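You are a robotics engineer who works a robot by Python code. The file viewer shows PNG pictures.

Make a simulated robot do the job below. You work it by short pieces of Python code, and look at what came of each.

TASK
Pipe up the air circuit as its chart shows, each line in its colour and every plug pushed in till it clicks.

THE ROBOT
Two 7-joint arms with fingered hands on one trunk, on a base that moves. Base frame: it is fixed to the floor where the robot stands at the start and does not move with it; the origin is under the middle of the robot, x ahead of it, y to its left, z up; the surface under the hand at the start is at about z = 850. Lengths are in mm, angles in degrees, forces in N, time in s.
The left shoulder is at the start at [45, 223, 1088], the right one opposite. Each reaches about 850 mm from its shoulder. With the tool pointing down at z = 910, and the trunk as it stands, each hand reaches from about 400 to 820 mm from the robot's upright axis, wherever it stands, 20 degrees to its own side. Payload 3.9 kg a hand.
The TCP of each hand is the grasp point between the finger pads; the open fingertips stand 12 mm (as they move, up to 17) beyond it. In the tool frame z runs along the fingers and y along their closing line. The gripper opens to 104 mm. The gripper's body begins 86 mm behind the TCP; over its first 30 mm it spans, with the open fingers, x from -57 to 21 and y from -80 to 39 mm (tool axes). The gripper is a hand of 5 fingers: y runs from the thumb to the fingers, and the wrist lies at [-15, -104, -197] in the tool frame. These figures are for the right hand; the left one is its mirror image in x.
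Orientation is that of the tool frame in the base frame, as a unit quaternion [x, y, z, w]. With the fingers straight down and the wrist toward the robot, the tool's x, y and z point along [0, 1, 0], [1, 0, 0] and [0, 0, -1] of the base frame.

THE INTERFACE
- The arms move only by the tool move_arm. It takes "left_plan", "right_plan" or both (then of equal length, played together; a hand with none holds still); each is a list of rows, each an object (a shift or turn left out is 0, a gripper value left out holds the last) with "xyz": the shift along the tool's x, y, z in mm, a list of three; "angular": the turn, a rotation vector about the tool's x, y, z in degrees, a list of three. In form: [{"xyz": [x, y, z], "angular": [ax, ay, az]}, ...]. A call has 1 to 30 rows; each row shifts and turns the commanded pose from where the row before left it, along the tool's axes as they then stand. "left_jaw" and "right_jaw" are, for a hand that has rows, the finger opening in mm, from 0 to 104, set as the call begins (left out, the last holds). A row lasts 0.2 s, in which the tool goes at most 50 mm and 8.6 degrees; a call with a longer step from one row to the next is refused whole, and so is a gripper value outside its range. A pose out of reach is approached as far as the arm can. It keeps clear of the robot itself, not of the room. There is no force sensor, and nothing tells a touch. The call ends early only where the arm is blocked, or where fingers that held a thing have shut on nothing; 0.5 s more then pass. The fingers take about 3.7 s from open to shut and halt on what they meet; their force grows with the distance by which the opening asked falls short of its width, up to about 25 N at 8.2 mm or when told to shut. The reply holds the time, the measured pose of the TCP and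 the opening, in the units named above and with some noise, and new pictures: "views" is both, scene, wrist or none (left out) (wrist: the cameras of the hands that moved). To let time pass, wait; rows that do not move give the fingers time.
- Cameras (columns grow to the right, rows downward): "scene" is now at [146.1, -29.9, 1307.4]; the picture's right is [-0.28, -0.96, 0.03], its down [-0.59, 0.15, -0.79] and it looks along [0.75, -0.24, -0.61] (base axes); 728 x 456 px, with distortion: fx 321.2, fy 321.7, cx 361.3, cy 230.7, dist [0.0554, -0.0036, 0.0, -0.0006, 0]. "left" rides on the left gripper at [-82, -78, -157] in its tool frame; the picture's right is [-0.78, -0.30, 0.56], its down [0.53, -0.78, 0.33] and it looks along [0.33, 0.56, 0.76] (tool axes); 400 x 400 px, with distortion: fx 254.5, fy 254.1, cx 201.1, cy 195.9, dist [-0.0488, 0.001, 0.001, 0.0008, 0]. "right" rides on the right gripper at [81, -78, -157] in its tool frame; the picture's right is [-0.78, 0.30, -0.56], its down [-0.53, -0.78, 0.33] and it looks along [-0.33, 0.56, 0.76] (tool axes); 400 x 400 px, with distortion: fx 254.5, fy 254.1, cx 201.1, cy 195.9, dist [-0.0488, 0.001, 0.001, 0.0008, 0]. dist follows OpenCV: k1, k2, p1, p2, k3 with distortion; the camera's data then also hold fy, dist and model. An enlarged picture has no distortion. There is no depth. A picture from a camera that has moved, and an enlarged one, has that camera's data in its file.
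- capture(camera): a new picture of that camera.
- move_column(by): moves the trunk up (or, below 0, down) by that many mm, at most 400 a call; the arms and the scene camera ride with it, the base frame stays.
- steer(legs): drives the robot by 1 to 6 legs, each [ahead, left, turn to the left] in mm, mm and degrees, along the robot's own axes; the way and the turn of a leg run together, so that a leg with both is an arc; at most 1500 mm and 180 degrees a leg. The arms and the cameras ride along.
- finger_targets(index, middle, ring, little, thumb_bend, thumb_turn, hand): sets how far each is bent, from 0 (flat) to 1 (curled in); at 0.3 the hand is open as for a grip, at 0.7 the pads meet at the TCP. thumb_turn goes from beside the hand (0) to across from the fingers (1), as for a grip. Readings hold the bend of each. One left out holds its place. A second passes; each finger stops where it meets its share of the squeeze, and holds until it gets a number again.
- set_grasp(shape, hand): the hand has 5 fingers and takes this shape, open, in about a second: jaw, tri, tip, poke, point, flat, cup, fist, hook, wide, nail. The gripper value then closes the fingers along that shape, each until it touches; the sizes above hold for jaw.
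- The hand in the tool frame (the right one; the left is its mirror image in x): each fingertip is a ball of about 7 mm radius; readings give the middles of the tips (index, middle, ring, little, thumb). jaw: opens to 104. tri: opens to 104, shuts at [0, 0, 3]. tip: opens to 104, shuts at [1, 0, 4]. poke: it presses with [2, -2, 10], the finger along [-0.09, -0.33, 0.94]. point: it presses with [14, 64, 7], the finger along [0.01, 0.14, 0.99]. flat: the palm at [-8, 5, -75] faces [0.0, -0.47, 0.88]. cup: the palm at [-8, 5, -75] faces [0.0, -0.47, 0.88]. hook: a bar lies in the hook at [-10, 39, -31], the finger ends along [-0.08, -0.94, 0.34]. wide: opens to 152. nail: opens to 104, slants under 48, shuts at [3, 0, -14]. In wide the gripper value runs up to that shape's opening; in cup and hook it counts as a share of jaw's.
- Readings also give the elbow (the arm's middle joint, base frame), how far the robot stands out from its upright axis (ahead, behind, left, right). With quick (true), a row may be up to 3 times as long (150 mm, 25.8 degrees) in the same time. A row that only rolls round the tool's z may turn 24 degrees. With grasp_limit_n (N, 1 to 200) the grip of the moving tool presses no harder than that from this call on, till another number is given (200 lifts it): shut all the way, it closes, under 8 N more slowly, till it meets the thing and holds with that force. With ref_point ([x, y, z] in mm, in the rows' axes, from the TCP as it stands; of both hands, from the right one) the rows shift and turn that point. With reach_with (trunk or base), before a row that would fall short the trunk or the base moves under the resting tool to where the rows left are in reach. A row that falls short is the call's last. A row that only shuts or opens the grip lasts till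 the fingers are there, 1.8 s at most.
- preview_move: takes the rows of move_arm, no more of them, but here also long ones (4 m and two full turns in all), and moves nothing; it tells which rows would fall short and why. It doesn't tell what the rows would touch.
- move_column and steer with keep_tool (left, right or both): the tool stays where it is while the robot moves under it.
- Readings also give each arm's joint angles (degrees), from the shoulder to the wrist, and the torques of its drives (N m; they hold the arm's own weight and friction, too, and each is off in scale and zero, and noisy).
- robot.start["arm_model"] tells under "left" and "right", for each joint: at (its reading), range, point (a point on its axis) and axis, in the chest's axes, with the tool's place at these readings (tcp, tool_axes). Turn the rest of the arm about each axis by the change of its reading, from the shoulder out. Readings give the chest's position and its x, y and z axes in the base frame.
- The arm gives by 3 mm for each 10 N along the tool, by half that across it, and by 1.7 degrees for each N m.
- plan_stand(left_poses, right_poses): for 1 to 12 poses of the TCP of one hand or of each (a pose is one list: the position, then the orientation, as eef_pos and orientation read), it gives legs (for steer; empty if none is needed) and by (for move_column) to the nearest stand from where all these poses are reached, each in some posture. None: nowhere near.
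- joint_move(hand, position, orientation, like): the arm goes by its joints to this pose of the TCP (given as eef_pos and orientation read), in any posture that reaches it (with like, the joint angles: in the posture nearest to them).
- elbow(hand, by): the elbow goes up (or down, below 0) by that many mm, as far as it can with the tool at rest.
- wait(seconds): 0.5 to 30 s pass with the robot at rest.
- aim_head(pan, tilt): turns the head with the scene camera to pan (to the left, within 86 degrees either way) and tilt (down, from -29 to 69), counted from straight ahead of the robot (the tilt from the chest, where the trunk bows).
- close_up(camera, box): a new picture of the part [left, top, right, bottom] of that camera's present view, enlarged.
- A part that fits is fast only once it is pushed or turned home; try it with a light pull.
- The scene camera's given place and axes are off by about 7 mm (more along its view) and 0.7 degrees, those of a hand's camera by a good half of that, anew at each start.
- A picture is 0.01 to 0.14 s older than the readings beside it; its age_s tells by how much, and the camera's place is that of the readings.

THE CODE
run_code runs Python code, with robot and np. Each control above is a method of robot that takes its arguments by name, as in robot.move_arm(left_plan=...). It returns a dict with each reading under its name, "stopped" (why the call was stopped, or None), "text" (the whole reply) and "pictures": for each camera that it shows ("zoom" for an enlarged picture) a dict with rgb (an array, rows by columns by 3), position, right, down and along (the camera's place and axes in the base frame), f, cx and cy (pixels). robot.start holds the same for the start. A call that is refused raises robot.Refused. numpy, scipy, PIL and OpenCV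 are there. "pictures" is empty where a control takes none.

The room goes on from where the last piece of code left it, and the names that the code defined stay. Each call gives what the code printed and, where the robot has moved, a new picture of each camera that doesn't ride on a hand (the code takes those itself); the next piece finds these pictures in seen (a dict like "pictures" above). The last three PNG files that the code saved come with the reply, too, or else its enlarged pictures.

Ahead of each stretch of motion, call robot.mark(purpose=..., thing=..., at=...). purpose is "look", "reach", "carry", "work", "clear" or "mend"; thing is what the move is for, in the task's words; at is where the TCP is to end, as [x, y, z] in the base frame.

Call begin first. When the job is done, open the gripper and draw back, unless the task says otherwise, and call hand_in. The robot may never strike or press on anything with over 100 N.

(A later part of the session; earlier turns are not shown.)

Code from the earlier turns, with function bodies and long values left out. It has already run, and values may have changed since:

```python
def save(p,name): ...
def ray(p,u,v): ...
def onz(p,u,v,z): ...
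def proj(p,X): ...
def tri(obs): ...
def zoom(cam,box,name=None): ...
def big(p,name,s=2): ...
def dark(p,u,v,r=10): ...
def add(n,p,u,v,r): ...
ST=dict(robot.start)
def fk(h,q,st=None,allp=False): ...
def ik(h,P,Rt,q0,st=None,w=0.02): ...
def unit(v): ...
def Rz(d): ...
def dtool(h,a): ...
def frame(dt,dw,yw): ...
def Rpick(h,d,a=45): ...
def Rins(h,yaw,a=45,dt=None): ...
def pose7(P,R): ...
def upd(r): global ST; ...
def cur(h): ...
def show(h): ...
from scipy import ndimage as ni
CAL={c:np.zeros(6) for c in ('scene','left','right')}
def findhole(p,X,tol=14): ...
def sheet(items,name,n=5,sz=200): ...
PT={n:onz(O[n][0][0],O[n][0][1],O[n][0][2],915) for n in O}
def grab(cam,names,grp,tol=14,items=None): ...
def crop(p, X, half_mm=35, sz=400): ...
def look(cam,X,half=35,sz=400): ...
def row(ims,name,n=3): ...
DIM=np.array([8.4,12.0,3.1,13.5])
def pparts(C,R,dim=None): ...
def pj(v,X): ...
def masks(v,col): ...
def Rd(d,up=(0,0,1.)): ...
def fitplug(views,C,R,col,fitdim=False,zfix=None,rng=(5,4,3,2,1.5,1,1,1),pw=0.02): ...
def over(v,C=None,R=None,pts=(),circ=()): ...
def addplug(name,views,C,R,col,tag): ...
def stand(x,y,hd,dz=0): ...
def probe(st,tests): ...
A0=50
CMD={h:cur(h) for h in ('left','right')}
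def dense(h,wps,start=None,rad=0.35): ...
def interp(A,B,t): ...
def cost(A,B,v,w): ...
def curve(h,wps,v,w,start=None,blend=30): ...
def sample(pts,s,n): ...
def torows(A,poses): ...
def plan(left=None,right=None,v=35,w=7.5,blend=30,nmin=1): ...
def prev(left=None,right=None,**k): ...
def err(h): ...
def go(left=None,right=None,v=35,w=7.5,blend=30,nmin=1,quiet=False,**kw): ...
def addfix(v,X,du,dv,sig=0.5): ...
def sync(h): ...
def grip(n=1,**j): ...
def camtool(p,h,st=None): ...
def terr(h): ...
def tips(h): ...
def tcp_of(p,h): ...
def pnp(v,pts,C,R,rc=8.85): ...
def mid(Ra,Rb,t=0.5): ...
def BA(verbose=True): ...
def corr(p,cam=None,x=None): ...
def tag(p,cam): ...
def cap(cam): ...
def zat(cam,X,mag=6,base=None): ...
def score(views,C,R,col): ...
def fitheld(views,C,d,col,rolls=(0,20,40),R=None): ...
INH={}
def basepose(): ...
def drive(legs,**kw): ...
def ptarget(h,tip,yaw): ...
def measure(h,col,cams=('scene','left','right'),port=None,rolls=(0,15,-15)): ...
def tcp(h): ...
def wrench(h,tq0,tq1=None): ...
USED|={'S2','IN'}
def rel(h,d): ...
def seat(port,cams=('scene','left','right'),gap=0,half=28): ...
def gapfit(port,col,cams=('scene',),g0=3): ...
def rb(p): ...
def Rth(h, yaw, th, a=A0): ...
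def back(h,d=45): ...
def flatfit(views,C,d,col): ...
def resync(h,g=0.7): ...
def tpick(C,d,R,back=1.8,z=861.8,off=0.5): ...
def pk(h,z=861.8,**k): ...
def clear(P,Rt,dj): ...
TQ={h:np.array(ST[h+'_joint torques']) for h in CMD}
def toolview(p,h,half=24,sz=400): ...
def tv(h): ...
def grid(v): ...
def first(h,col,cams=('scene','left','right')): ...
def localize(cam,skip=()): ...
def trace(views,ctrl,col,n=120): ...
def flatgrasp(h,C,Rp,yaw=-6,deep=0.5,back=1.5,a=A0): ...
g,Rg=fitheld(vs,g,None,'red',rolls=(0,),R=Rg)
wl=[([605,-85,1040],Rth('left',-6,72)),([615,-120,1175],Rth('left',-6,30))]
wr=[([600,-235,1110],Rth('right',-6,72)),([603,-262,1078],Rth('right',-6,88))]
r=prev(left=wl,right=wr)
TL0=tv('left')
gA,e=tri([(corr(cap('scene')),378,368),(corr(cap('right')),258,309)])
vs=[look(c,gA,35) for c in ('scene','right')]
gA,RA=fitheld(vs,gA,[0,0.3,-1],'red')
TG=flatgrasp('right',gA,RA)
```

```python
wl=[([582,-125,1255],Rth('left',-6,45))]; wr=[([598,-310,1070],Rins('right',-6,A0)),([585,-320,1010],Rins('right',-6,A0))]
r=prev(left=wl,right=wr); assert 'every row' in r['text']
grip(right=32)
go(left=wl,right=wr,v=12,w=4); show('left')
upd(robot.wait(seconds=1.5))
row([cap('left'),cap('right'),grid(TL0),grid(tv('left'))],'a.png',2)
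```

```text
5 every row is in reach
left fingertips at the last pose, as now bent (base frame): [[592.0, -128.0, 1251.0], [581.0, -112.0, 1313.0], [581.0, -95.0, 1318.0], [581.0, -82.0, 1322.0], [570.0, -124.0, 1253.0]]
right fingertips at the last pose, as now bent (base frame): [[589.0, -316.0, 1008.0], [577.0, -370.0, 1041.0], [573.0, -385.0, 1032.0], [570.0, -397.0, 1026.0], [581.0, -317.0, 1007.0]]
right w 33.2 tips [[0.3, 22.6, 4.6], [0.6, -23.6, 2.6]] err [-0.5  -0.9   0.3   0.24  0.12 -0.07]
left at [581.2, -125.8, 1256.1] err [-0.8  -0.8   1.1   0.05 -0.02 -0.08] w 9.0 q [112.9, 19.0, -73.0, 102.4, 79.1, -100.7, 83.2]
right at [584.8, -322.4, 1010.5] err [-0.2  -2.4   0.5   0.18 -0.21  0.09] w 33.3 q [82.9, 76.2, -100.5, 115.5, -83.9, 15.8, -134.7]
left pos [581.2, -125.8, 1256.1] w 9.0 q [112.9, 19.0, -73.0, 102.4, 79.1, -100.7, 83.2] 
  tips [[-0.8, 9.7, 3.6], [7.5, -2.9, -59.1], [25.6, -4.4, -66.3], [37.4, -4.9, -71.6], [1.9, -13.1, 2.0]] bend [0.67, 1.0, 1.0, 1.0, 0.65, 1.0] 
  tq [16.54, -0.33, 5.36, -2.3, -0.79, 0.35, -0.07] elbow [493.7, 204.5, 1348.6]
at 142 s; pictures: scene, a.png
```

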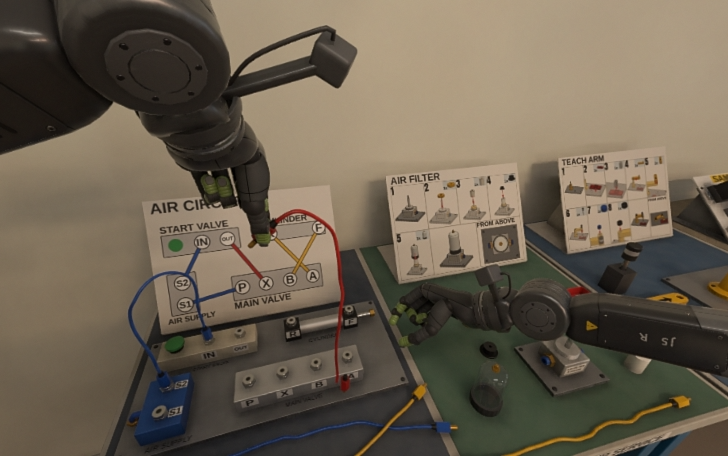

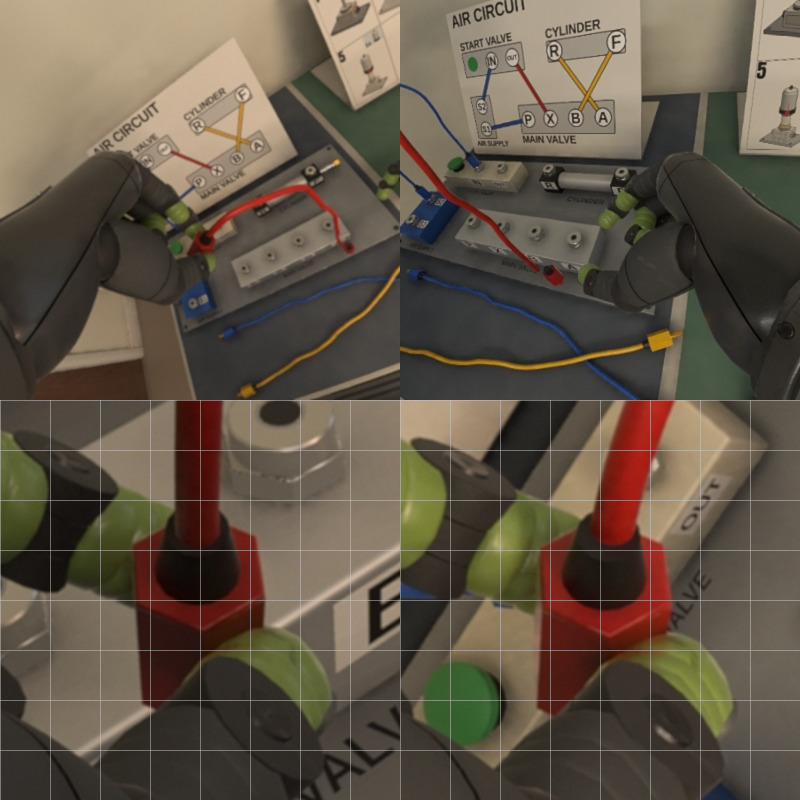

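```python
for c in CAL: localize(c)
gA,e=tri([(corr(cap('scene')),346,384),(corr(cap('right')),155,276),(corr(cap('left')),348,246)]); print(gA,e)
for k in range(3):
    vs=[look(c,gA,35) for c in CAL]; gA,RA=fitheld(vs,gA,[0,0,-1],'red')
TG=flatgrasp('right',gA,RA,deep=0); print(TG)
row([over(v,gA,RA) for v in vs],'a.png')
```

```text
scene ['S1', 'OUT', 'P', 'R', 'F', 'X', 'B', 'A'] [ 0.05 -0.15  0.42 -0.02 -0.01 -0.03] chi2 1.6
left ['S1', 'P', 'F', 'X', 'B'] [-0.23  0.44 -1.04 -0.12  0.05 -0.02] chi2 4.3
right ['S1', 'OUT', 'R', 'F', 'X', 'B', 'A'] [-1.1   0.93  0.54  0.01  0.13  0.1 ] chi2 6.0
[ 592.89 -235.54  901.54] [11.3, 2.5, 13.3]
numpy/_core/fromnumeric.py:3860: RuntimeWarning: Mean of empty slice.
  return _methods._mean(a, axis=axis, dtype=dtype,
numpy/_core/_methods.py:144: RuntimeWarning: invalid value encountered in scalar divide
  ret = ret.dtype.type(ret / rcount)
held C [ 592.89 -235.54  901.54] d [0.0, 0.0, -1.0] tilt 0.0 tip [ 592.89 -235.54  876.59] scores [0, 0, 0]
held C [ 592.89 -235.54  901.54] d [0.0, 0.0, -1.0] tilt 0.0 tip [ 592.89 -235.54  876.59] scores [0, 0, 0]
held C [ 592.89 -235.54  901.54] d [0.0, 0.0, -1.0] tilt 0.0 tip [ 592.89 -235.54  876.59] scores [0, 0, 0]
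closing line [ 0.94 -0.34  0.  ] azimuth -19.999999999999993
(array([ 592.44, -238.23,  905.28]), array([[ 0.22,  0.94,  0.26],
       [ 0.6 , -0.34,  0.72],
       [ 0.77,  0.  , -0.64]]))
at 149 s; pictures: a.png
```

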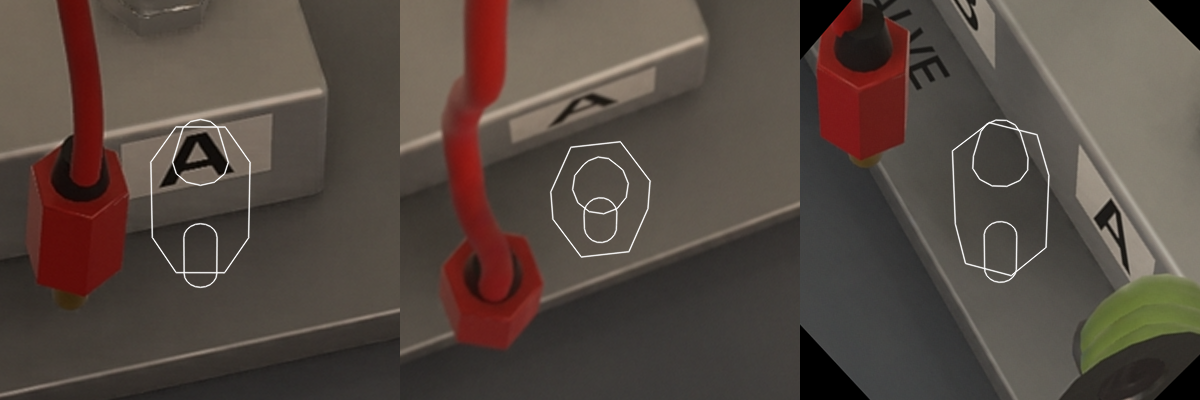

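```python
def blob(v,col,X):
    s=v['f']/((X-v['position'])@v['along']); m=ni.binary_closing(masks(v,col)[0],iterations=2); D=ni.distance_transform_edt(m); core=D>4.0*s
    if not core.any(): core=D>=D.max()*0.9
    lab,n=ni.label(core); cs=np.array(ni.center_of_mass(core,lab,range(1,n+1)))[:,::-1]; return cs[np.argmin(np.linalg.norm(cs-pj(v,X)[0],axis=1))]
for k in range(6):
    vs=[look(c,gA,50) for c in ('scene','right')]; gA,e=tri([(v,*blob(v,'red',gA)) for v in vs]); print(gA,e)
for k in range(2):
    vs=[look(c,gA,35) for c in CAL]; gA,RA=fitheld(vs,gA+([0,0,3] if k==0 else 0),[0,0,-1],'red')
TG=flatgrasp('right',gA,RA,deep=0); print(TG)
row([over(v,gA,RA) for v in vs],'a.png')
```

```text
[ 588.76 -210.71  906.27] [1.6, 1.6]
[ 590.61 -206.59  909.39] [0.3, 0.3]
[ 585.2  -202.57  907.15] [1.2, 1.2]
[ 582.79 -205.51  902.96] [0.5, 0.5]
[ 586.54 -210.31  904.93] [1.8, 1.8]
[ 590.37 -208.18  908.59] [1.0, 1.0]
held C [ 587.32 -202.24  919.98] d [0.034, 0.098, -0.995] tilt 6.0 tip [ 588.16 -199.79  895.16] scores [348, 364, 288]
held C [ 588.93 -204.23  913.16] d [-0.009, 0.095, -0.995] tilt 5.5 tip [ 588.7  -201.87  888.33] scores [252, 251, 250]
closing line [0.98 0.17 0.01] azimuth 10.04098009028899
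(array([ 589.93, -207.12,  916.64]), array([[-0.1 ,  0.98, -0.14],
       [ 0.56,  0.17,  0.81],
       [ 0.82,  0.01, -0.57]]))
at 157 s; pictures: a.png
```

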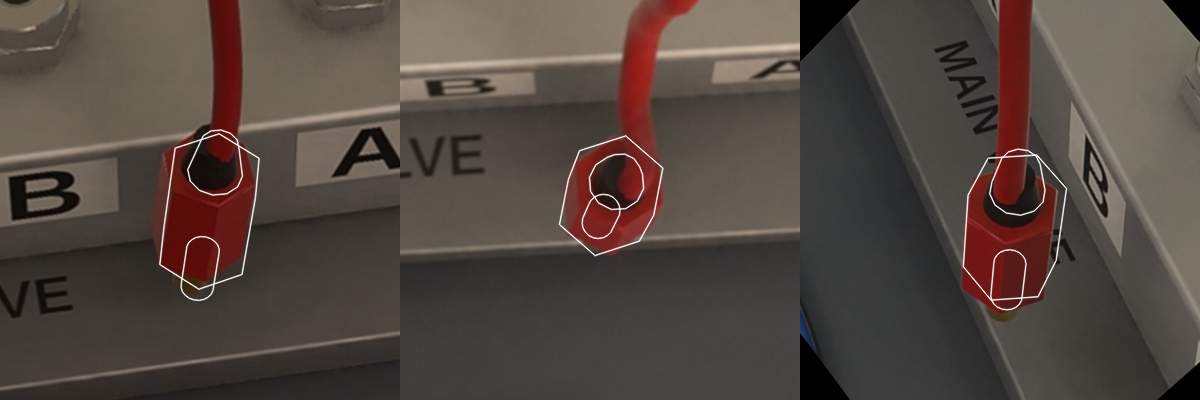

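```python
wl=rel('left',[0,0,25]); wr=[(np.array([594,-245,948]),Rth('right',8,94))]
r=prev(left=wl,right=wr); assert 'every row' in r['text']
go(left=wl,right=wr,v=12,w=4)
upd(robot.wait(seconds=8))
gA=np.array([587,-206,933.])
for c in CAL: localize(c)
for k in range(5):
    vs=[look(c,gA,50) for c in ('scene','right')]; gA,e=tri([(v,*blob(v,'red',gA)) for v in vs]); print(gA,e)
for k in range(2):
    vs=[look(c,gA,35) for c in CAL]; gA,RA=fitheld(vs,gA+([0,0,3] if k==0 else 0),[0,0.09,-1],'red')
TG=flatgrasp('right',gA,RA,deep=0); print(TG)
row([over(v,gA,RA) for v in vs],'a.png')
```

```text
4 every row is in reach
left fingertips at the last pose, as now bent (base frame): [[591.0, -128.0, 1276.0], [581.0, -112.0, 1338.0], [580.0, -95.0, 1343.0], [581.0, -82.0, 1347.0], [568.0, -125.0, 1278.0]]
right fingertips at the last pose, as now bent (base frame): [[616.0, -239.0, 945.0], [596.0, -288.0, 968.0], [595.0, -305.0, 960.0], [595.0, -317.0, 955.0], [569.0, -246.0, 946.0]]
left at [582.7, -125.6, 1280.3] err [ 0.7  -0.6   0.3   0.05 -0.02 -0.08] w 9.2 q [117.3, 18.7, -74.0, 98.9, 82.6, -100.0, 81.2]
right at [592.9, -245.8, 946.9] err [-1.1  -0.8  -1.1   0.24  0.28 -0.12] w 33.3 q [60.4, 61.5, -83.0, 103.8, -59.7, 20.4, -169.1]
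scene ['S1', 'OUT', 'P', 'R', 'F', 'X', 'B'] [-0.14 -0.13  0.28 -0.02 -0.   -0.03] chi2 1.5
left ['S1', 'OUT', 'P', 'R', 'F', 'X', 'B'] [ 1.07 -0.85  0.2   0.03 -0.02  0.13] chi2 6.2
right ['S1', 'OUT', 'R', 'F', 'X', 'B'] [0.33 0.28 0.45 0.1  0.13 0.06] chi2 3.0
[ 585.86 -206.08  931.56] [0.2, 0.2]
[ 585.86 -206.04  931.52] [0.2, 0.2]
[ 585.87 -206.06  931.5 ] [0.2, 0.2]
[ 585.85 -206.05  931.54] [0.2, 0.2]
[ 585.88 -206.04  931.47] [0.2, 0.2]
held C [ 586.81 -205.68  937.04] d [0.006, 0.107, -0.994] tilt 6.1 tip [ 586.96 -203.02  912.24] scores [504, 431, 499]
held C [ 586.83 -205.67  937.09] d [0.007, 0.114, -0.993] tilt 6.6 tip [ 587.02 -202.83  912.3 ] scores [497, 498, 503]
closing line [ 0.85 -0.52 -0.05] azimuth -31.311959801474153
(array([ 585.83, -208.62,  940.52]), array([[ 0.33,  0.85,  0.4 ],
       [ 0.46, -0.52,  0.72],
       [ 0.83, -0.05, -0.56]]))
at 173 s; pictures: scene, a.png
```

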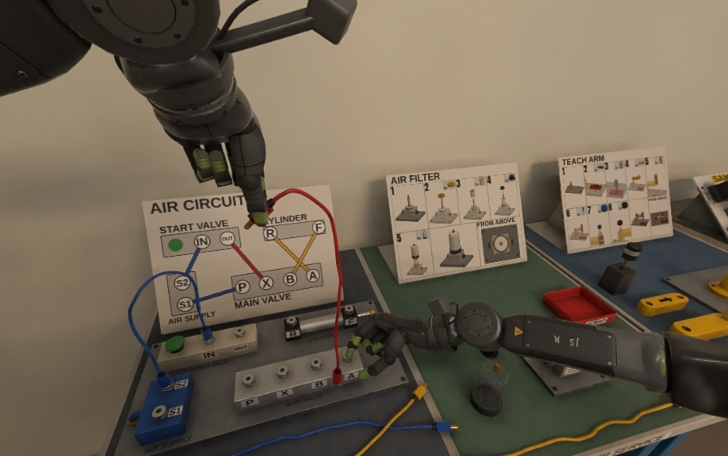

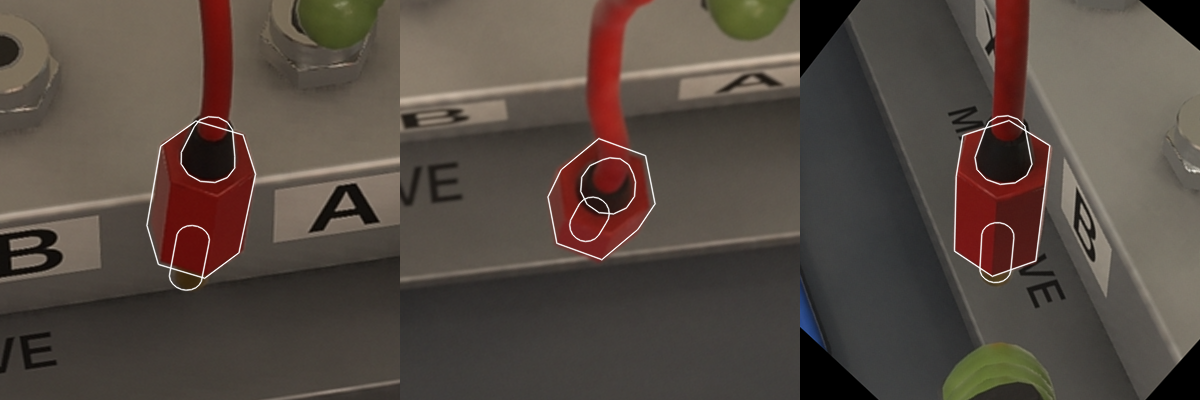

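```python
resync('right',0.9)
gA=gA-[0,0,0.7]; TG=flatgrasp('right',gA,RA,deep=0.2,back=1.0)
outw=TG[1]@[np.cos(np.radians(A0)),0,np.sin(np.radians(A0))]
wr=[(TG[0]-25*outw,TG[1]),TG]; r=prev(right=wr); assert 'every row' in r['text']
go(right=wr,v=12,w=7,blend=8)
localize('right'); print(terr('right'),err('right'))
for k in range(2):
    vs=[look(c,gA,30) for c in CAL]; g,Rg=fitheld(vs,gA,None,'red',rolls=(0,),R=RA); p,R=tcp('right'); print(R.T@(g-p),R.T@Rg[:,2])
row([over(v,g,Rg,circ=[(t,7) for t in tips('right')]) for v in vs],'a.png')
```

```text
right resync [-1.17 -0.57 -0.73  0.16  0.19 -0.15]
closing line [ 0.85 -0.52 -0.05] azimuth -31.311959801474153
7 every row is in reach
right fingertips at the last pose, as now bent (base frame): [[608.0, -217.0, 936.0], [562.0, -245.0, 958.0], [550.0, -256.0, 950.0], [543.0, -265.0, 945.0], [567.0, -193.0, 939.0]]
right at [586.7, -207.1, 940.0] err [ 0.76  1.3   0.66  0.21  0.03 -0.05] w 33.3 q [0.8, 21.2, -18.1, 126.9, -164.0, 57.1, -102.5]
right ['OUT', 'P', 'R', 'F', 'X'] [ 0.48 -0.06 -0.41  0.07  0.09  0.03] chi2 1.6
[ 0.49  0.28  0.38  0.14 -0.05 -0.09] [ 0.76  1.3   0.66  0.21  0.03 -0.05]
held C [ 587.03 -205.37  937.71] d [0.037, 0.081, -0.996] tilt 5.1 tip [ 587.96 -203.36  912.86] scores [460]
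[-0.22 -0.81  3.36] [-0.78  0.04  0.63]
held C [ 587.01 -205.37  937.75] d [0.04, 0.079, -0.996] tilt 5.1 tip [ 588.01 -203.4   912.9 ] scores [450]
[-0.19 -0.83  3.32] [-0.77  0.05  0.63]
at 176 s; pictures: scene, a.png
```

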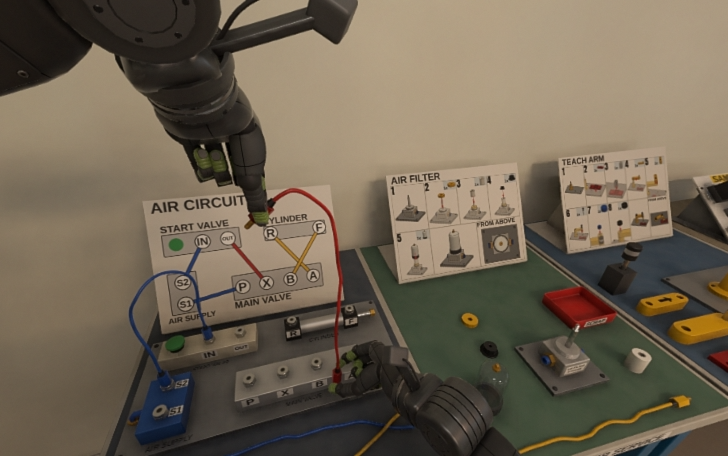

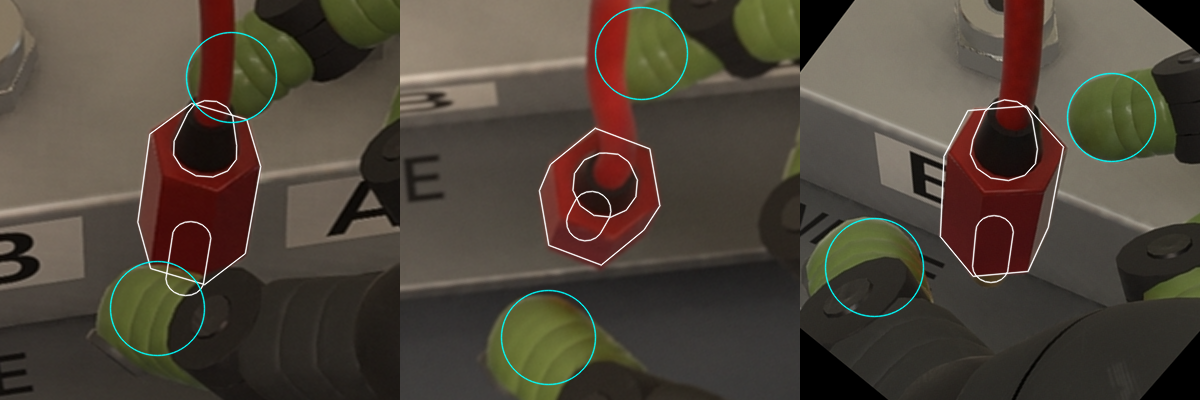

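```python
grip(2,right=0); show('right')
localize('right'); resync('right',0.8); row(first('right','red')+[grid(tv('right'))],'a.png',4)
TR0=tv('right')
wl=[([595,-75,1160],Rth('left',-6,65)),([612,-25,1000],Rins('left',-6,A0))]; wr=[([600,-215,965],Rins('right',-22,A0)),([690,-185,985],Rins('right',-6,A0))]
tr=ptarget('right',PT['OUT']+[0,0,7],0)
r=prev(left=wl,right=wr); r=prev(right=wr+[(tr[0]+[0,0,28],tr[1]),tr,(tr[0]-[0,0,34],tr[1])])
```

```text
right w 8.9 tips [[1.3, 11.4, 4.1], [-1.2, -12.3, 2.0]] err [ 0.76  1.3   0.76  0.21  0.03 -0.05]
right pos [586.7, -207.1, 940.1] w 8.9 q [0.8, 21.2, -18.1, 126.9, -164.0, 57.1, -102.5] 
  tips [[1.3, 11.4, 4.1], [-7.4, -3.2, -54.1], [-24.3, -6.8, -61.9], [-36.2, -8.7, -66.6], [-1.2, -12.3, 2.0]] bend [0.67, 0.97, 0.99, 1.0, 0.66, 1.0] 
  tq [9.51, 1.64, 2.24, 5.85, -0.15, -0.9, -0.02] elbow [158.2, -410.0, 917.4]
right ['OUT', 'P', 'R', 'F', 'X'] [ 0.44 -0.47 -0.18  0.03  0.09  0.04] chi2 1.5
right resync [ 0.66  0.52  0.46  0.13 -0.01 -0.05]
held C [ 588.7  -206.79  936.98] d [0.178, -0.011, -0.984] tilt 10.3 tip [ 593.13 -207.07  912.43] scores [219, 284, 228, 279]
right in hand [-1.14  1.38  3.21] [-0.76  0.21  0.62] roll 32.1247540333122
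10 every row is in reach
left fingertips at the last pose, as now bent (base frame): [[622.0, -30.0, 998.0], [615.0, 25.0, 1032.0], [615.0, 42.0, 1024.0], [615.0, 53.0, 1018.0], [599.0, -26.0, 1000.0]]
right fingertips at the last pose, as now bent (base frame): [[701.0, -182.0, 983.0], [682.0, -232.0, 1015.0], [676.0, -248.0, 1006.0], [675.0, -259.0, 1001.0], [678.0, -183.0, 983.0]]
12 every row is in reach
right fingertips at the last pose, as now bent (base frame): [[792.0, -51.0, 905.0], [785.0, -103.0, 938.0], [780.0, -119.0, 930.0], [778.0, -130.0, 925.0], [770.0, -54.0, 909.0]]
at 179 s; pictures: scene, a.png
```

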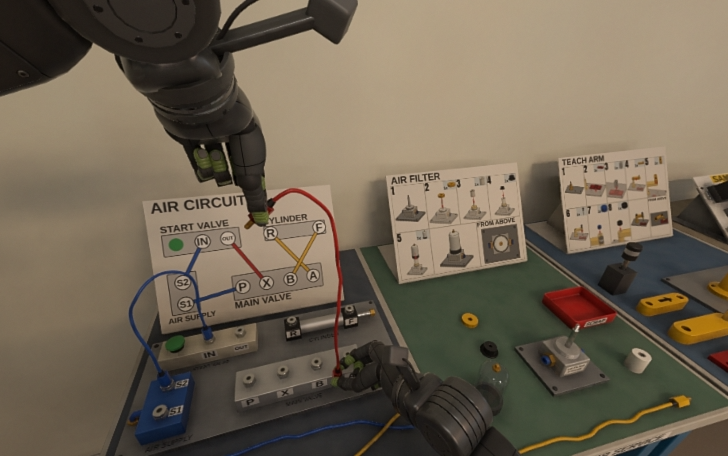

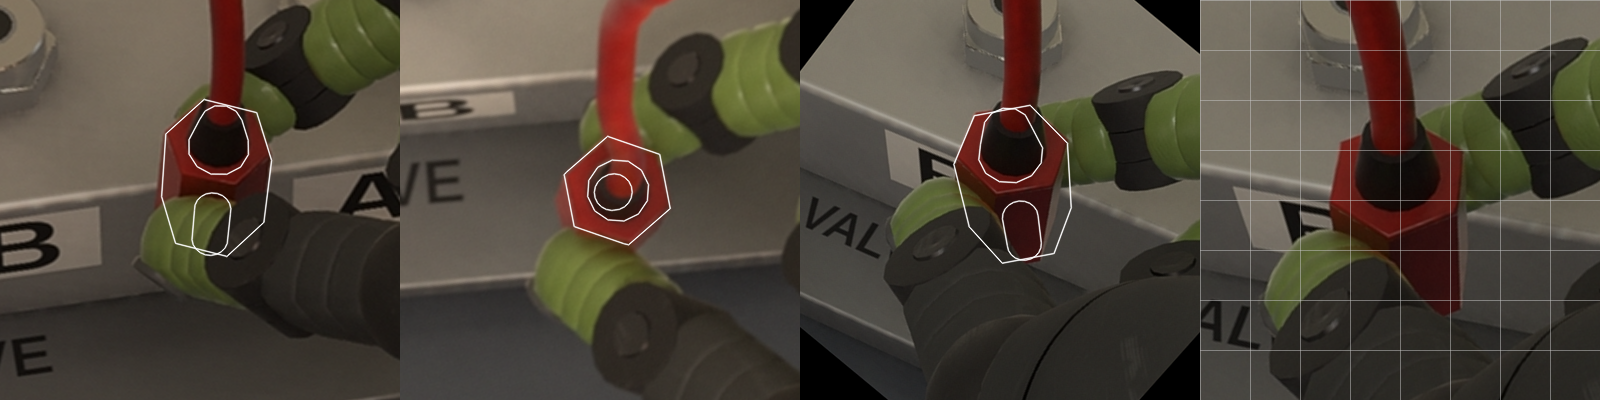

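```python
robot.mark(purpose='carry',thing='red line, to X and OUT',at=(PT['OUT']+[0,0,35]).tolist())
go(left=wl,right=wr,v=25,w=6); show('right')
for c in CAL: localize(c)
for h in CMD: resync(h,0.9)
row(first('left','red')+first('right','red'),'a.png'); row([grid(TL0),grid(tv('left')),grid(TR0),grid(tv('right'))],'b.png',4)
```

```text
left at [611.8, -24.7, 1000.4] err [-0.2   0.3   0.4  -0.02 -0.2   0.01] w 8.8 q [61.5, 62.0, -77.4, 121.9, 46.7, -29.7, 92.2]
right at [689.9, -185.1, 984.4] err [-0.1  -0.1  -0.6  -0.17  0.03  0.02] w 8.7 q [33.6, 25.5, -27.6, 99.8, -127.4, 58.4, -130.6]
right pos [689.9, -185.1, 984.4] w 8.7 q [33.6, 25.5, -27.6, 99.8, -127.4, 58.4, -130.6] 
  tips [[1.3, 11.4, 4.1], [-8.1, -1.8, -59.0], [-24.4, -3.9, -65.1], [-37.7, -6.3, -70.0], [0.7, -12.3, 2.1]] bend [0.66, 1.0, 1.0, 1.0, 0.66, 1.0] 
  tq [19.21, 2.04, 4.57, 4.96, 0.37, -0.87, -0.04] elbow [313.4, -447.8, 983.8]
scene ['S1', 'OUT', 'P', 'R', 'X', 'B', 'A'] [-0.31  0.03  0.33 -0.01  0.01 -0.04] chi2 2.7
left ['OUT', 'R', 'X', 'B', 'A'] [ 0.74 -0.56  0.56 -0.07  0.14 -0.03] chi2 4.5
right ['S1', 'OUT', 'P', 'X', 'B', 'A'] [-0.95  1.92  1.1  -0.12  0.23  0.08] chi2 12.3
left resync [ 0.37  0.07  0.06 -0.01 -0.17 -0.04]
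right resync [ 0.2  -0.22 -0.37 -0.23  0.09 -0.12]
held C [611.56 -27.51 998.24] d [-0.048, 0.005, -0.999] tilt 2.8 tip [610.35 -27.39 973.32] scores [283, 287, 274, 286]
left in hand [-0.32 -0.54  3.2 ] [ 0.76 -0.05  0.64] roll 21.9070208289412
held C [ 689.74 -182.06  983.67] d [-0.123, 0.015, -0.992] tilt 7.1 tip [ 686.68 -181.69  958.91] scores [226, 256, 265, 256]
right in hand [ 1.26 -0.79  2.98] [-0.76 -0.12  0.64] roll 13.608266344849696
at 184 s; pictures: scene, a.png, b.png
```

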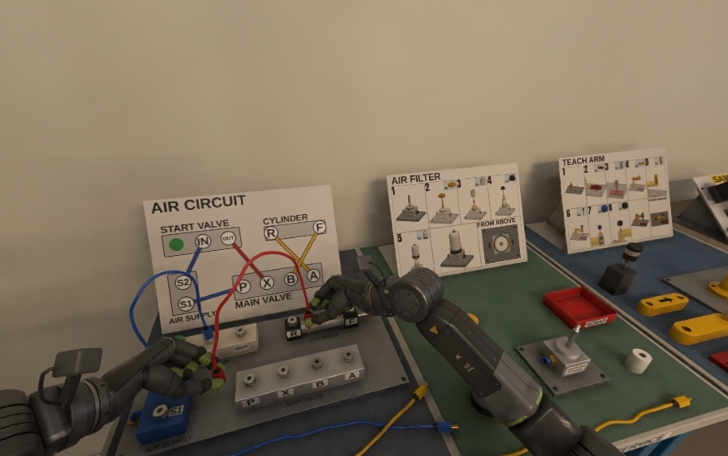

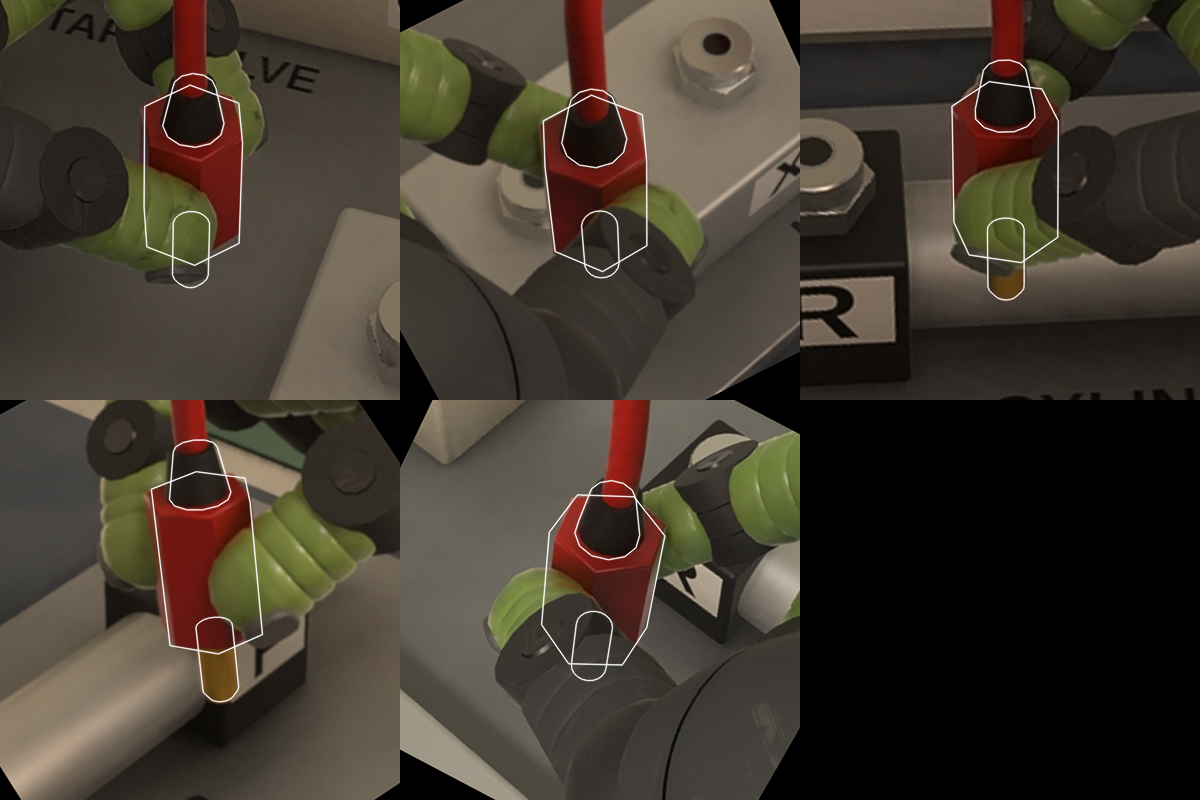

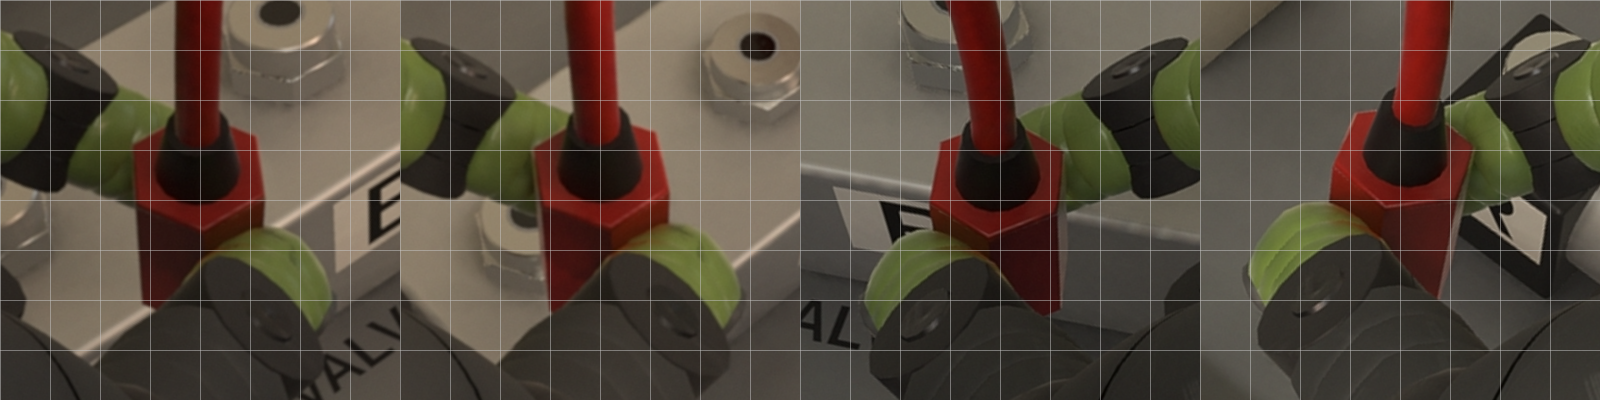

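```python
TR1=tv('right')
tr=ptarget('right',PT['OUT']+[0,0,7],-4)
robot.mark(purpose='carry',thing='red plug, to OUT',at=tr[0].tolist())
wr=[(tr[0]+[0,0,25],tr[1]),tr]
r=prev(right=wr+[(tr[0]-[0,0,34],tr[1])]); assert 'every row' in r['text']
go(right=wr,v=22); show('right')
for c in CAL: localize(c)
row(measure('right','red',port='OUT')+[grid(TR1),grid(tv('right'))],'a.png')
```

```text
8 every row is in reach
right fingertips at the last pose, as now bent (base frame): [[795.0, -53.0, 907.0], [774.0, -105.0, 939.0], [772.0, -121.0, 930.0], [770.0, -132.0, 924.0], [771.0, -51.0, 907.0]]
right at [783.9, -56.1, 941.0] err [ 0.17  0.08  0.14 -0.11  0.06  0.2 ] w 8.7 q [47.8, 9.6, -47.6, 69.6, -131.7, 35.0, -133.1]
right pos [783.9, -56.1, 941.0] w 8.7 q [47.8, 9.6, -47.6, 69.6, -131.7, 35.0, -133.1] 
  tips [[1.3, 11.4, 4.1], [-8.1, -1.8, -59.0], [-24.4, -3.9, -65.1], [-37.7, -6.3, -70.0], [0.0, -12.6, 1.8]] bend [0.66, 1.0, 1.0, 1.0, 0.66, 1.0] 
  tq [23.67, -1.3, 4.61, 5.21, 0.03, -0.92, 0.01] elbow [392.8, -363.6, 1012.1]
scene ['S1', 'OUT', 'P', 'X', 'B', 'A'] [ 0.09 -0.14  0.37 -0.02 -0.02 -0.03] chi2 1.3
left ['OUT', 'R', 'X', 'B', 'A'] [-0.19  0.17  0.29 -0.05  0.05 -0.02] chi2 1.8
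right not localized
held C [784.87 -54.19 937.09] d [0.122, -0.016, -0.992] tilt 7.0 tip [787.9  -54.59 912.33] scores [291, 293, 188]
right in hand [-1.61  0.53  4.07] [-0.77 -0.    0.64] ('tip-port', array([ 4.63, -1.54,  4.48]))
at 187 s; pictures: scene, a.png
```

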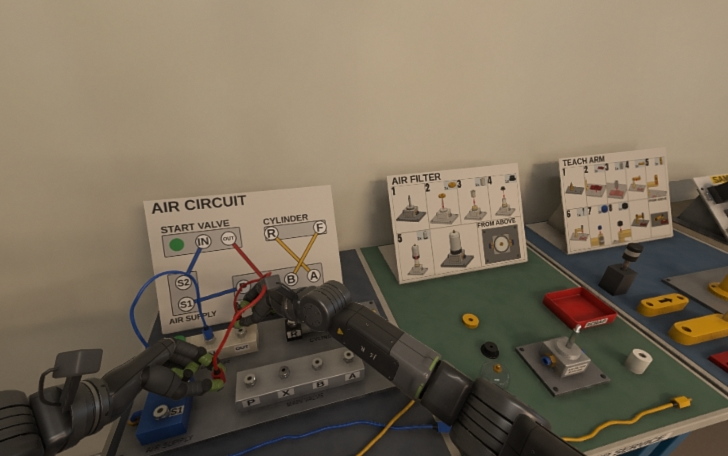

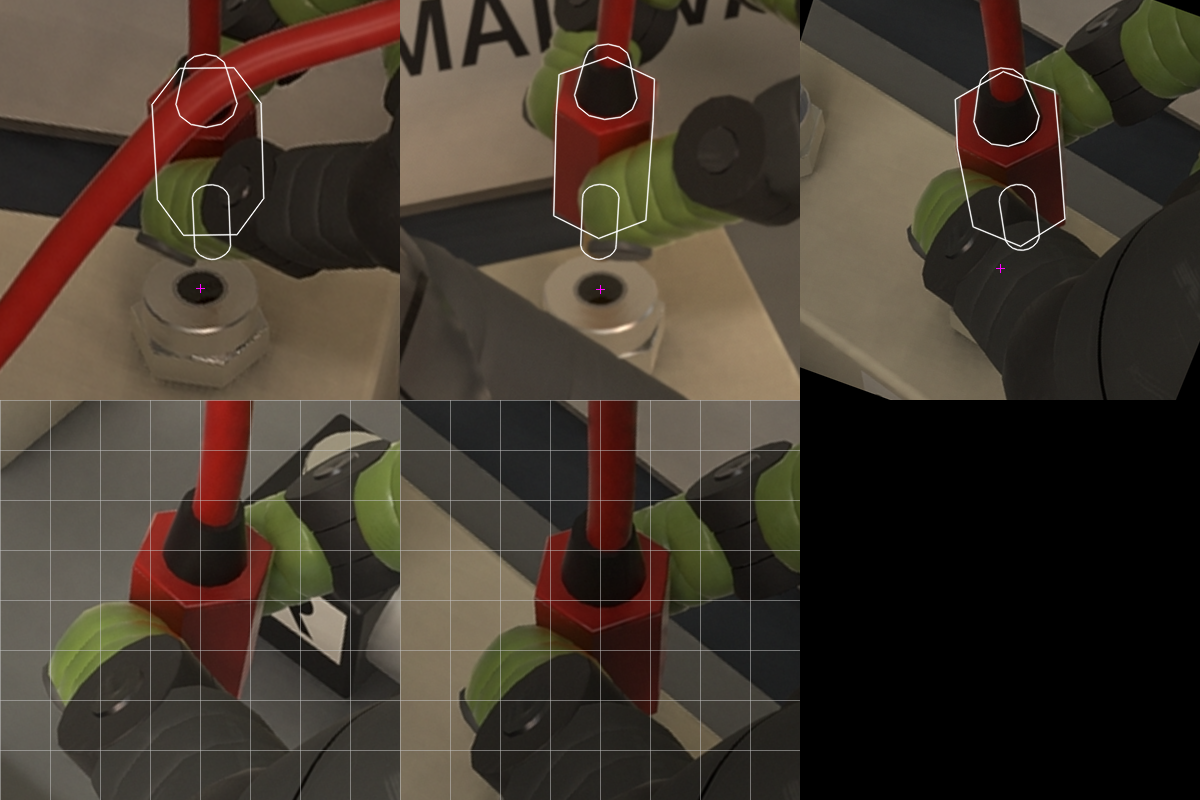

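```python
TR2=tv('right')
tr=ptarget('right',PT['OUT']+[0,0,5],-6)
go(right=[tr],v=4,w=3)
for c in CAL: localize(c)
row(measure('right','red',port='OUT')+[grid(TR2),grid(tv('right'))],'a.png')
```

```text
right at [781.6, -53.7, 942.9] err [-0.92  1.38  1.25  0.08 -0.2  -0.02] w 8.7 q [49.3, 8.5, -46.9, 68.9, -132.5, 41.1, -127.0]
scene ['S1', 'P', 'R', 'X', 'B', 'A'] [ 0.08  0.05  0.24 -0.   -0.01 -0.02] chi2 0.8
left ['R', 'X', 'B', 'A'] [-0.03  0.06 -0.02 -0.06  0.01 -0.  ] chi2 0.4
right ['S1'] [ 0.71 -0.15  0.66  0.05  0.09 -0.03] chi2 1.6
held C [782.65 -51.93 939.85] d [-0.011, -0.015, -1.0] tilt 1.1 tip [782.37 -52.32 914.91] scores [239, 284, 210]
right in hand [ 0.64 -0.21  3.56] [-0.78 -0.01  0.63] ('tip-port', array([-0.9 ,  0.74,  7.06]))
at 188 s; pictures: scene, a.png
```

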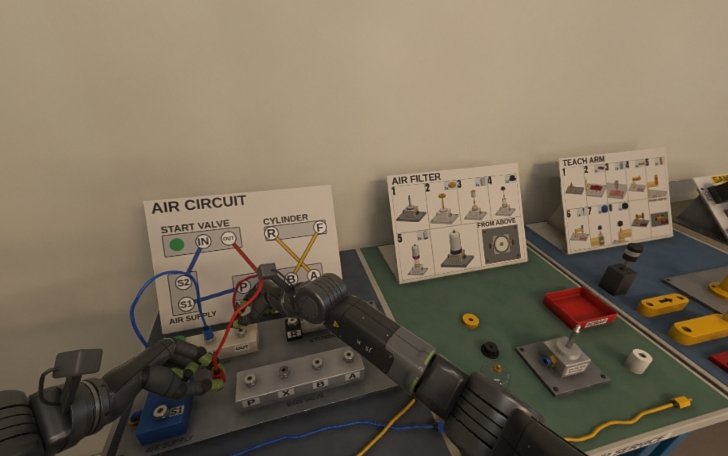

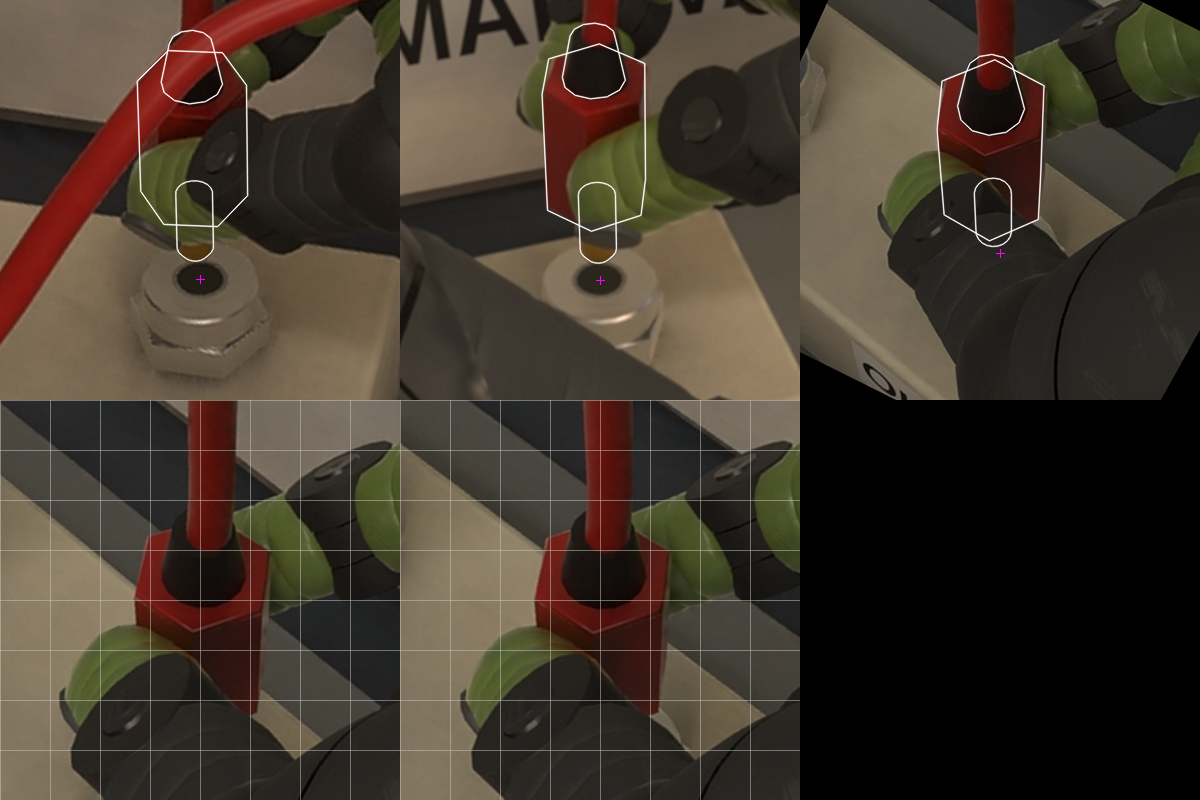

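```python
def tipcmd(h): p,R=CMD[h]; c,Rp=INH[h]; return p+R@(c+Rp[:,2]*(DIM[1]+DIM[3]))
def feed(h,port,depth=8):
    d=PT[port]-tipcmd(h); p,R=CMD[h]; TQ[h]=np.array(ST[h+'_joint torques'])
    robot.mark(purpose='work',thing=f'push the plug into {port}',at=(p+d-[0,0,13]).tolist())
    go(**{h:[(p+d+[0,0,2.5],R),(p+d-[0,0,depth],R)]},v=3,blend=1); USED.add(port); print('force',wrench(h,TQ[h]),terr(h))
feed('right','OUT')
localize('scene'); localize('left')
row(seat('OUT')+[grid(tv('right'))],'a.png',4)
```

```text
right at [783.0, -54.3, 930.1] err [-0.43  1.52  3.51  0.18 -0.46 -0.05] w 8.7 q [48.8, 8.3, -47.4, 66.9, -131.4, 38.9, -128.8]
force [ 2.65  2.32 -6.9 ] [ 0.09  0.58  4.13  0.   -0.51  0.06]
scene ['S1', 'P', 'X', 'B', 'A'] [ 0.09  0.05  0.15 -0.   -0.01 -0.01] chi2 1.5
left ['R', 'X', 'B', 'A'] [-0.01  0.02 -0.17 -0.07  0.01  0.01] chi2 0.6
at 190 s; pictures: scene, a.png
```

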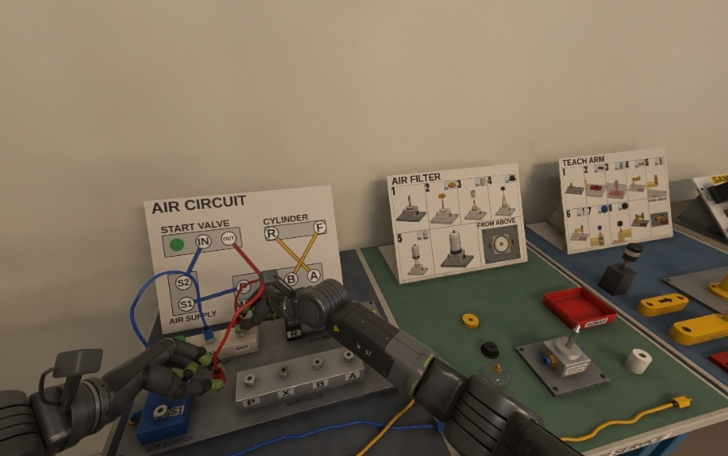

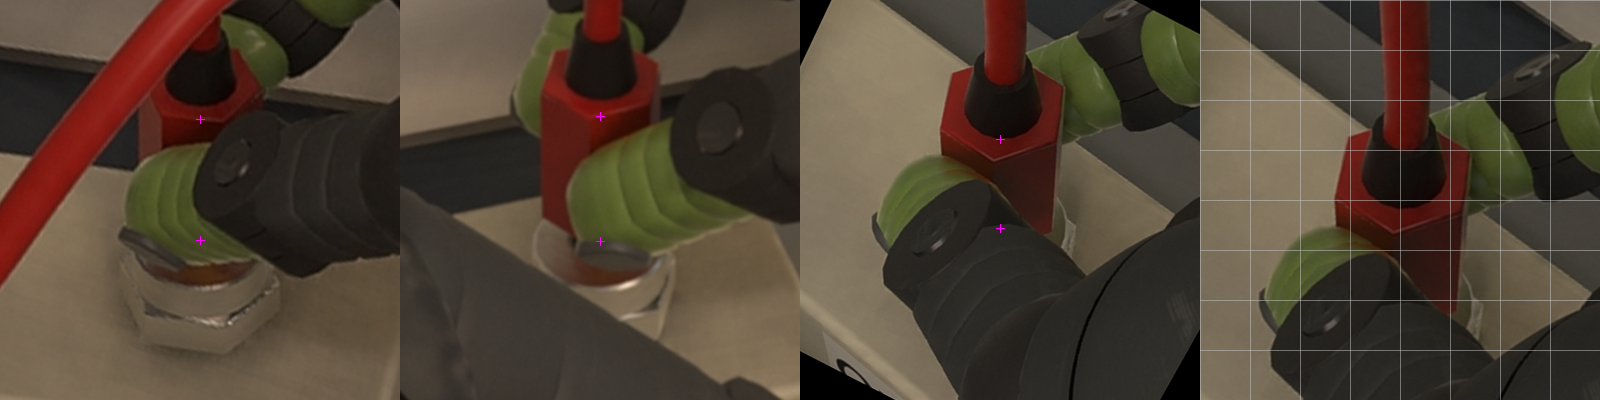

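```python
go(right=rel('right',[-1.2,0,-15.5]),v=3); print(wrench('right',TQ['right']),terr('right'))
localize('scene'); localize('left'); gapfit('OUT','red',('left',))
row(seat('OUT')+[grid(tv('right'))],'a.png',4)
```

```text
right at [783.2, -55.2, 920.5] err [ 0.97  0.62  9.41  0.48 -1.02 -0.03] w 8.7 q [48.2, 8.2, -47.8, 65.5, -130.4, 36.7, -130.3]
[  0.96   3.77 -15.79] [ 1.95  0.3   9.17  0.43 -1.03  0.06]
scene ['S1', 'P', 'X', 'B'] [-0.12  0.09  0.14  0.01  0.01 -0.02] chi2 0.6
left ['R', 'X', 'B', 'A'] [-0.06 -0.    1.29 -0.01 -0.02 -0.01] chi2 2.1
OUT score,gap,roll,dx [array([ 0.59, -0.75, 24.  , -0.  ])]
at 192 s; pictures: scene, a.png
```

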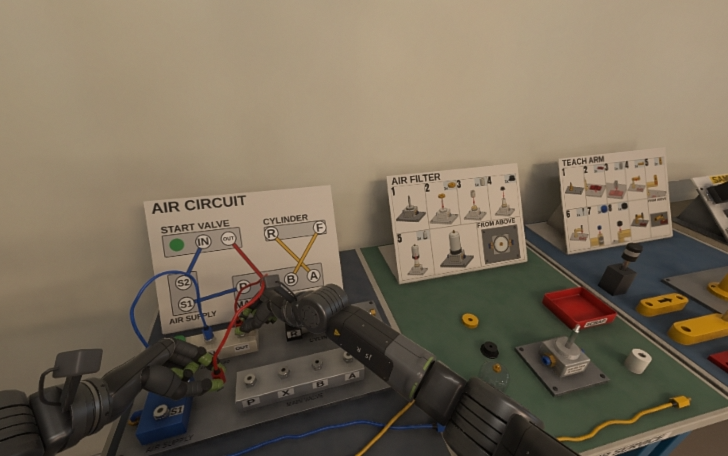

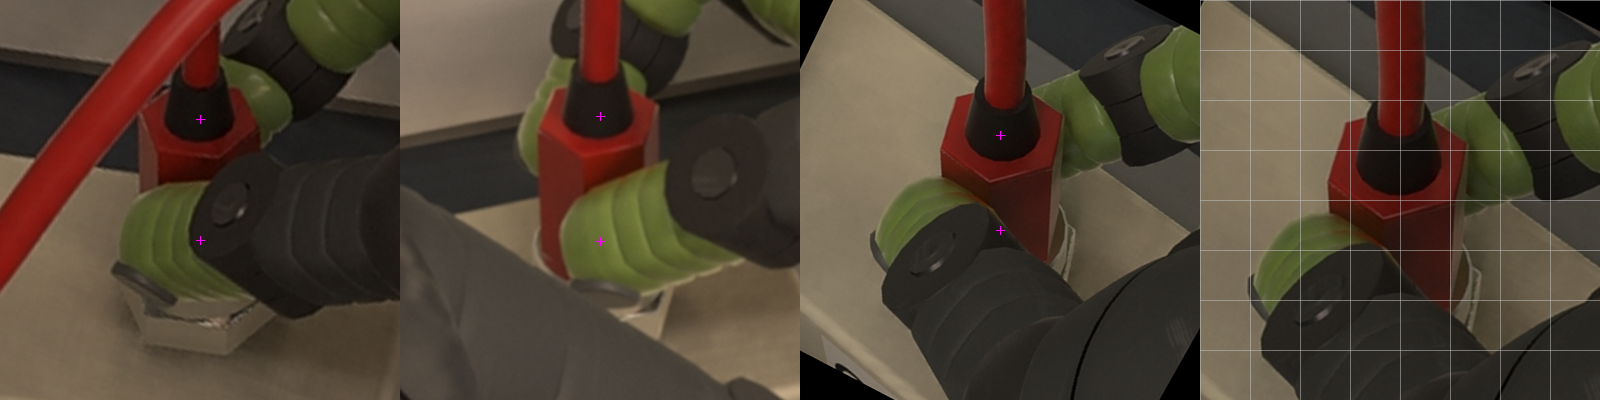

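```python
def tug(h,port,col,d,cam='scene'):
    robot.mark(purpose='work',thing=f'light pull on the plug in {port}',at=(CMD[h][0]+np.array(d)).tolist())
    go(**{h:rel(h,d)},v=6); print(wrench(h,TQ[h]),terr(h))
    localize(cam); gapfit(port,col,(cam,)); row(seat(port)+[grid(tv(h))],'a.png',4)
tug('right','OUT','red',[1.2,0,13],'left')
```

```text
right at [783.2, -53.6, 921.9] err [-0.23  2.22 -2.19 -0.28 -0.18 -0.02] w 8.9 q [48.6, 8.4, -47.9, 66.4, -131.3, 38.3, -128.8]
[-2.88 -1.85  3.83] [-0.61 -0.18 -1.55 -0.31 -0.14  0.02]
left ['R', 'X', 'B', 'A'] [ 0.87  0.22 -0.32 -0.07  0.06 -0.13] chi2 2.5
OUT score,gap,roll,dx [array([ 0.64, -1.  , 24.  ,  0.4 ])]
at 193 s; pictures: scene, a.png
```

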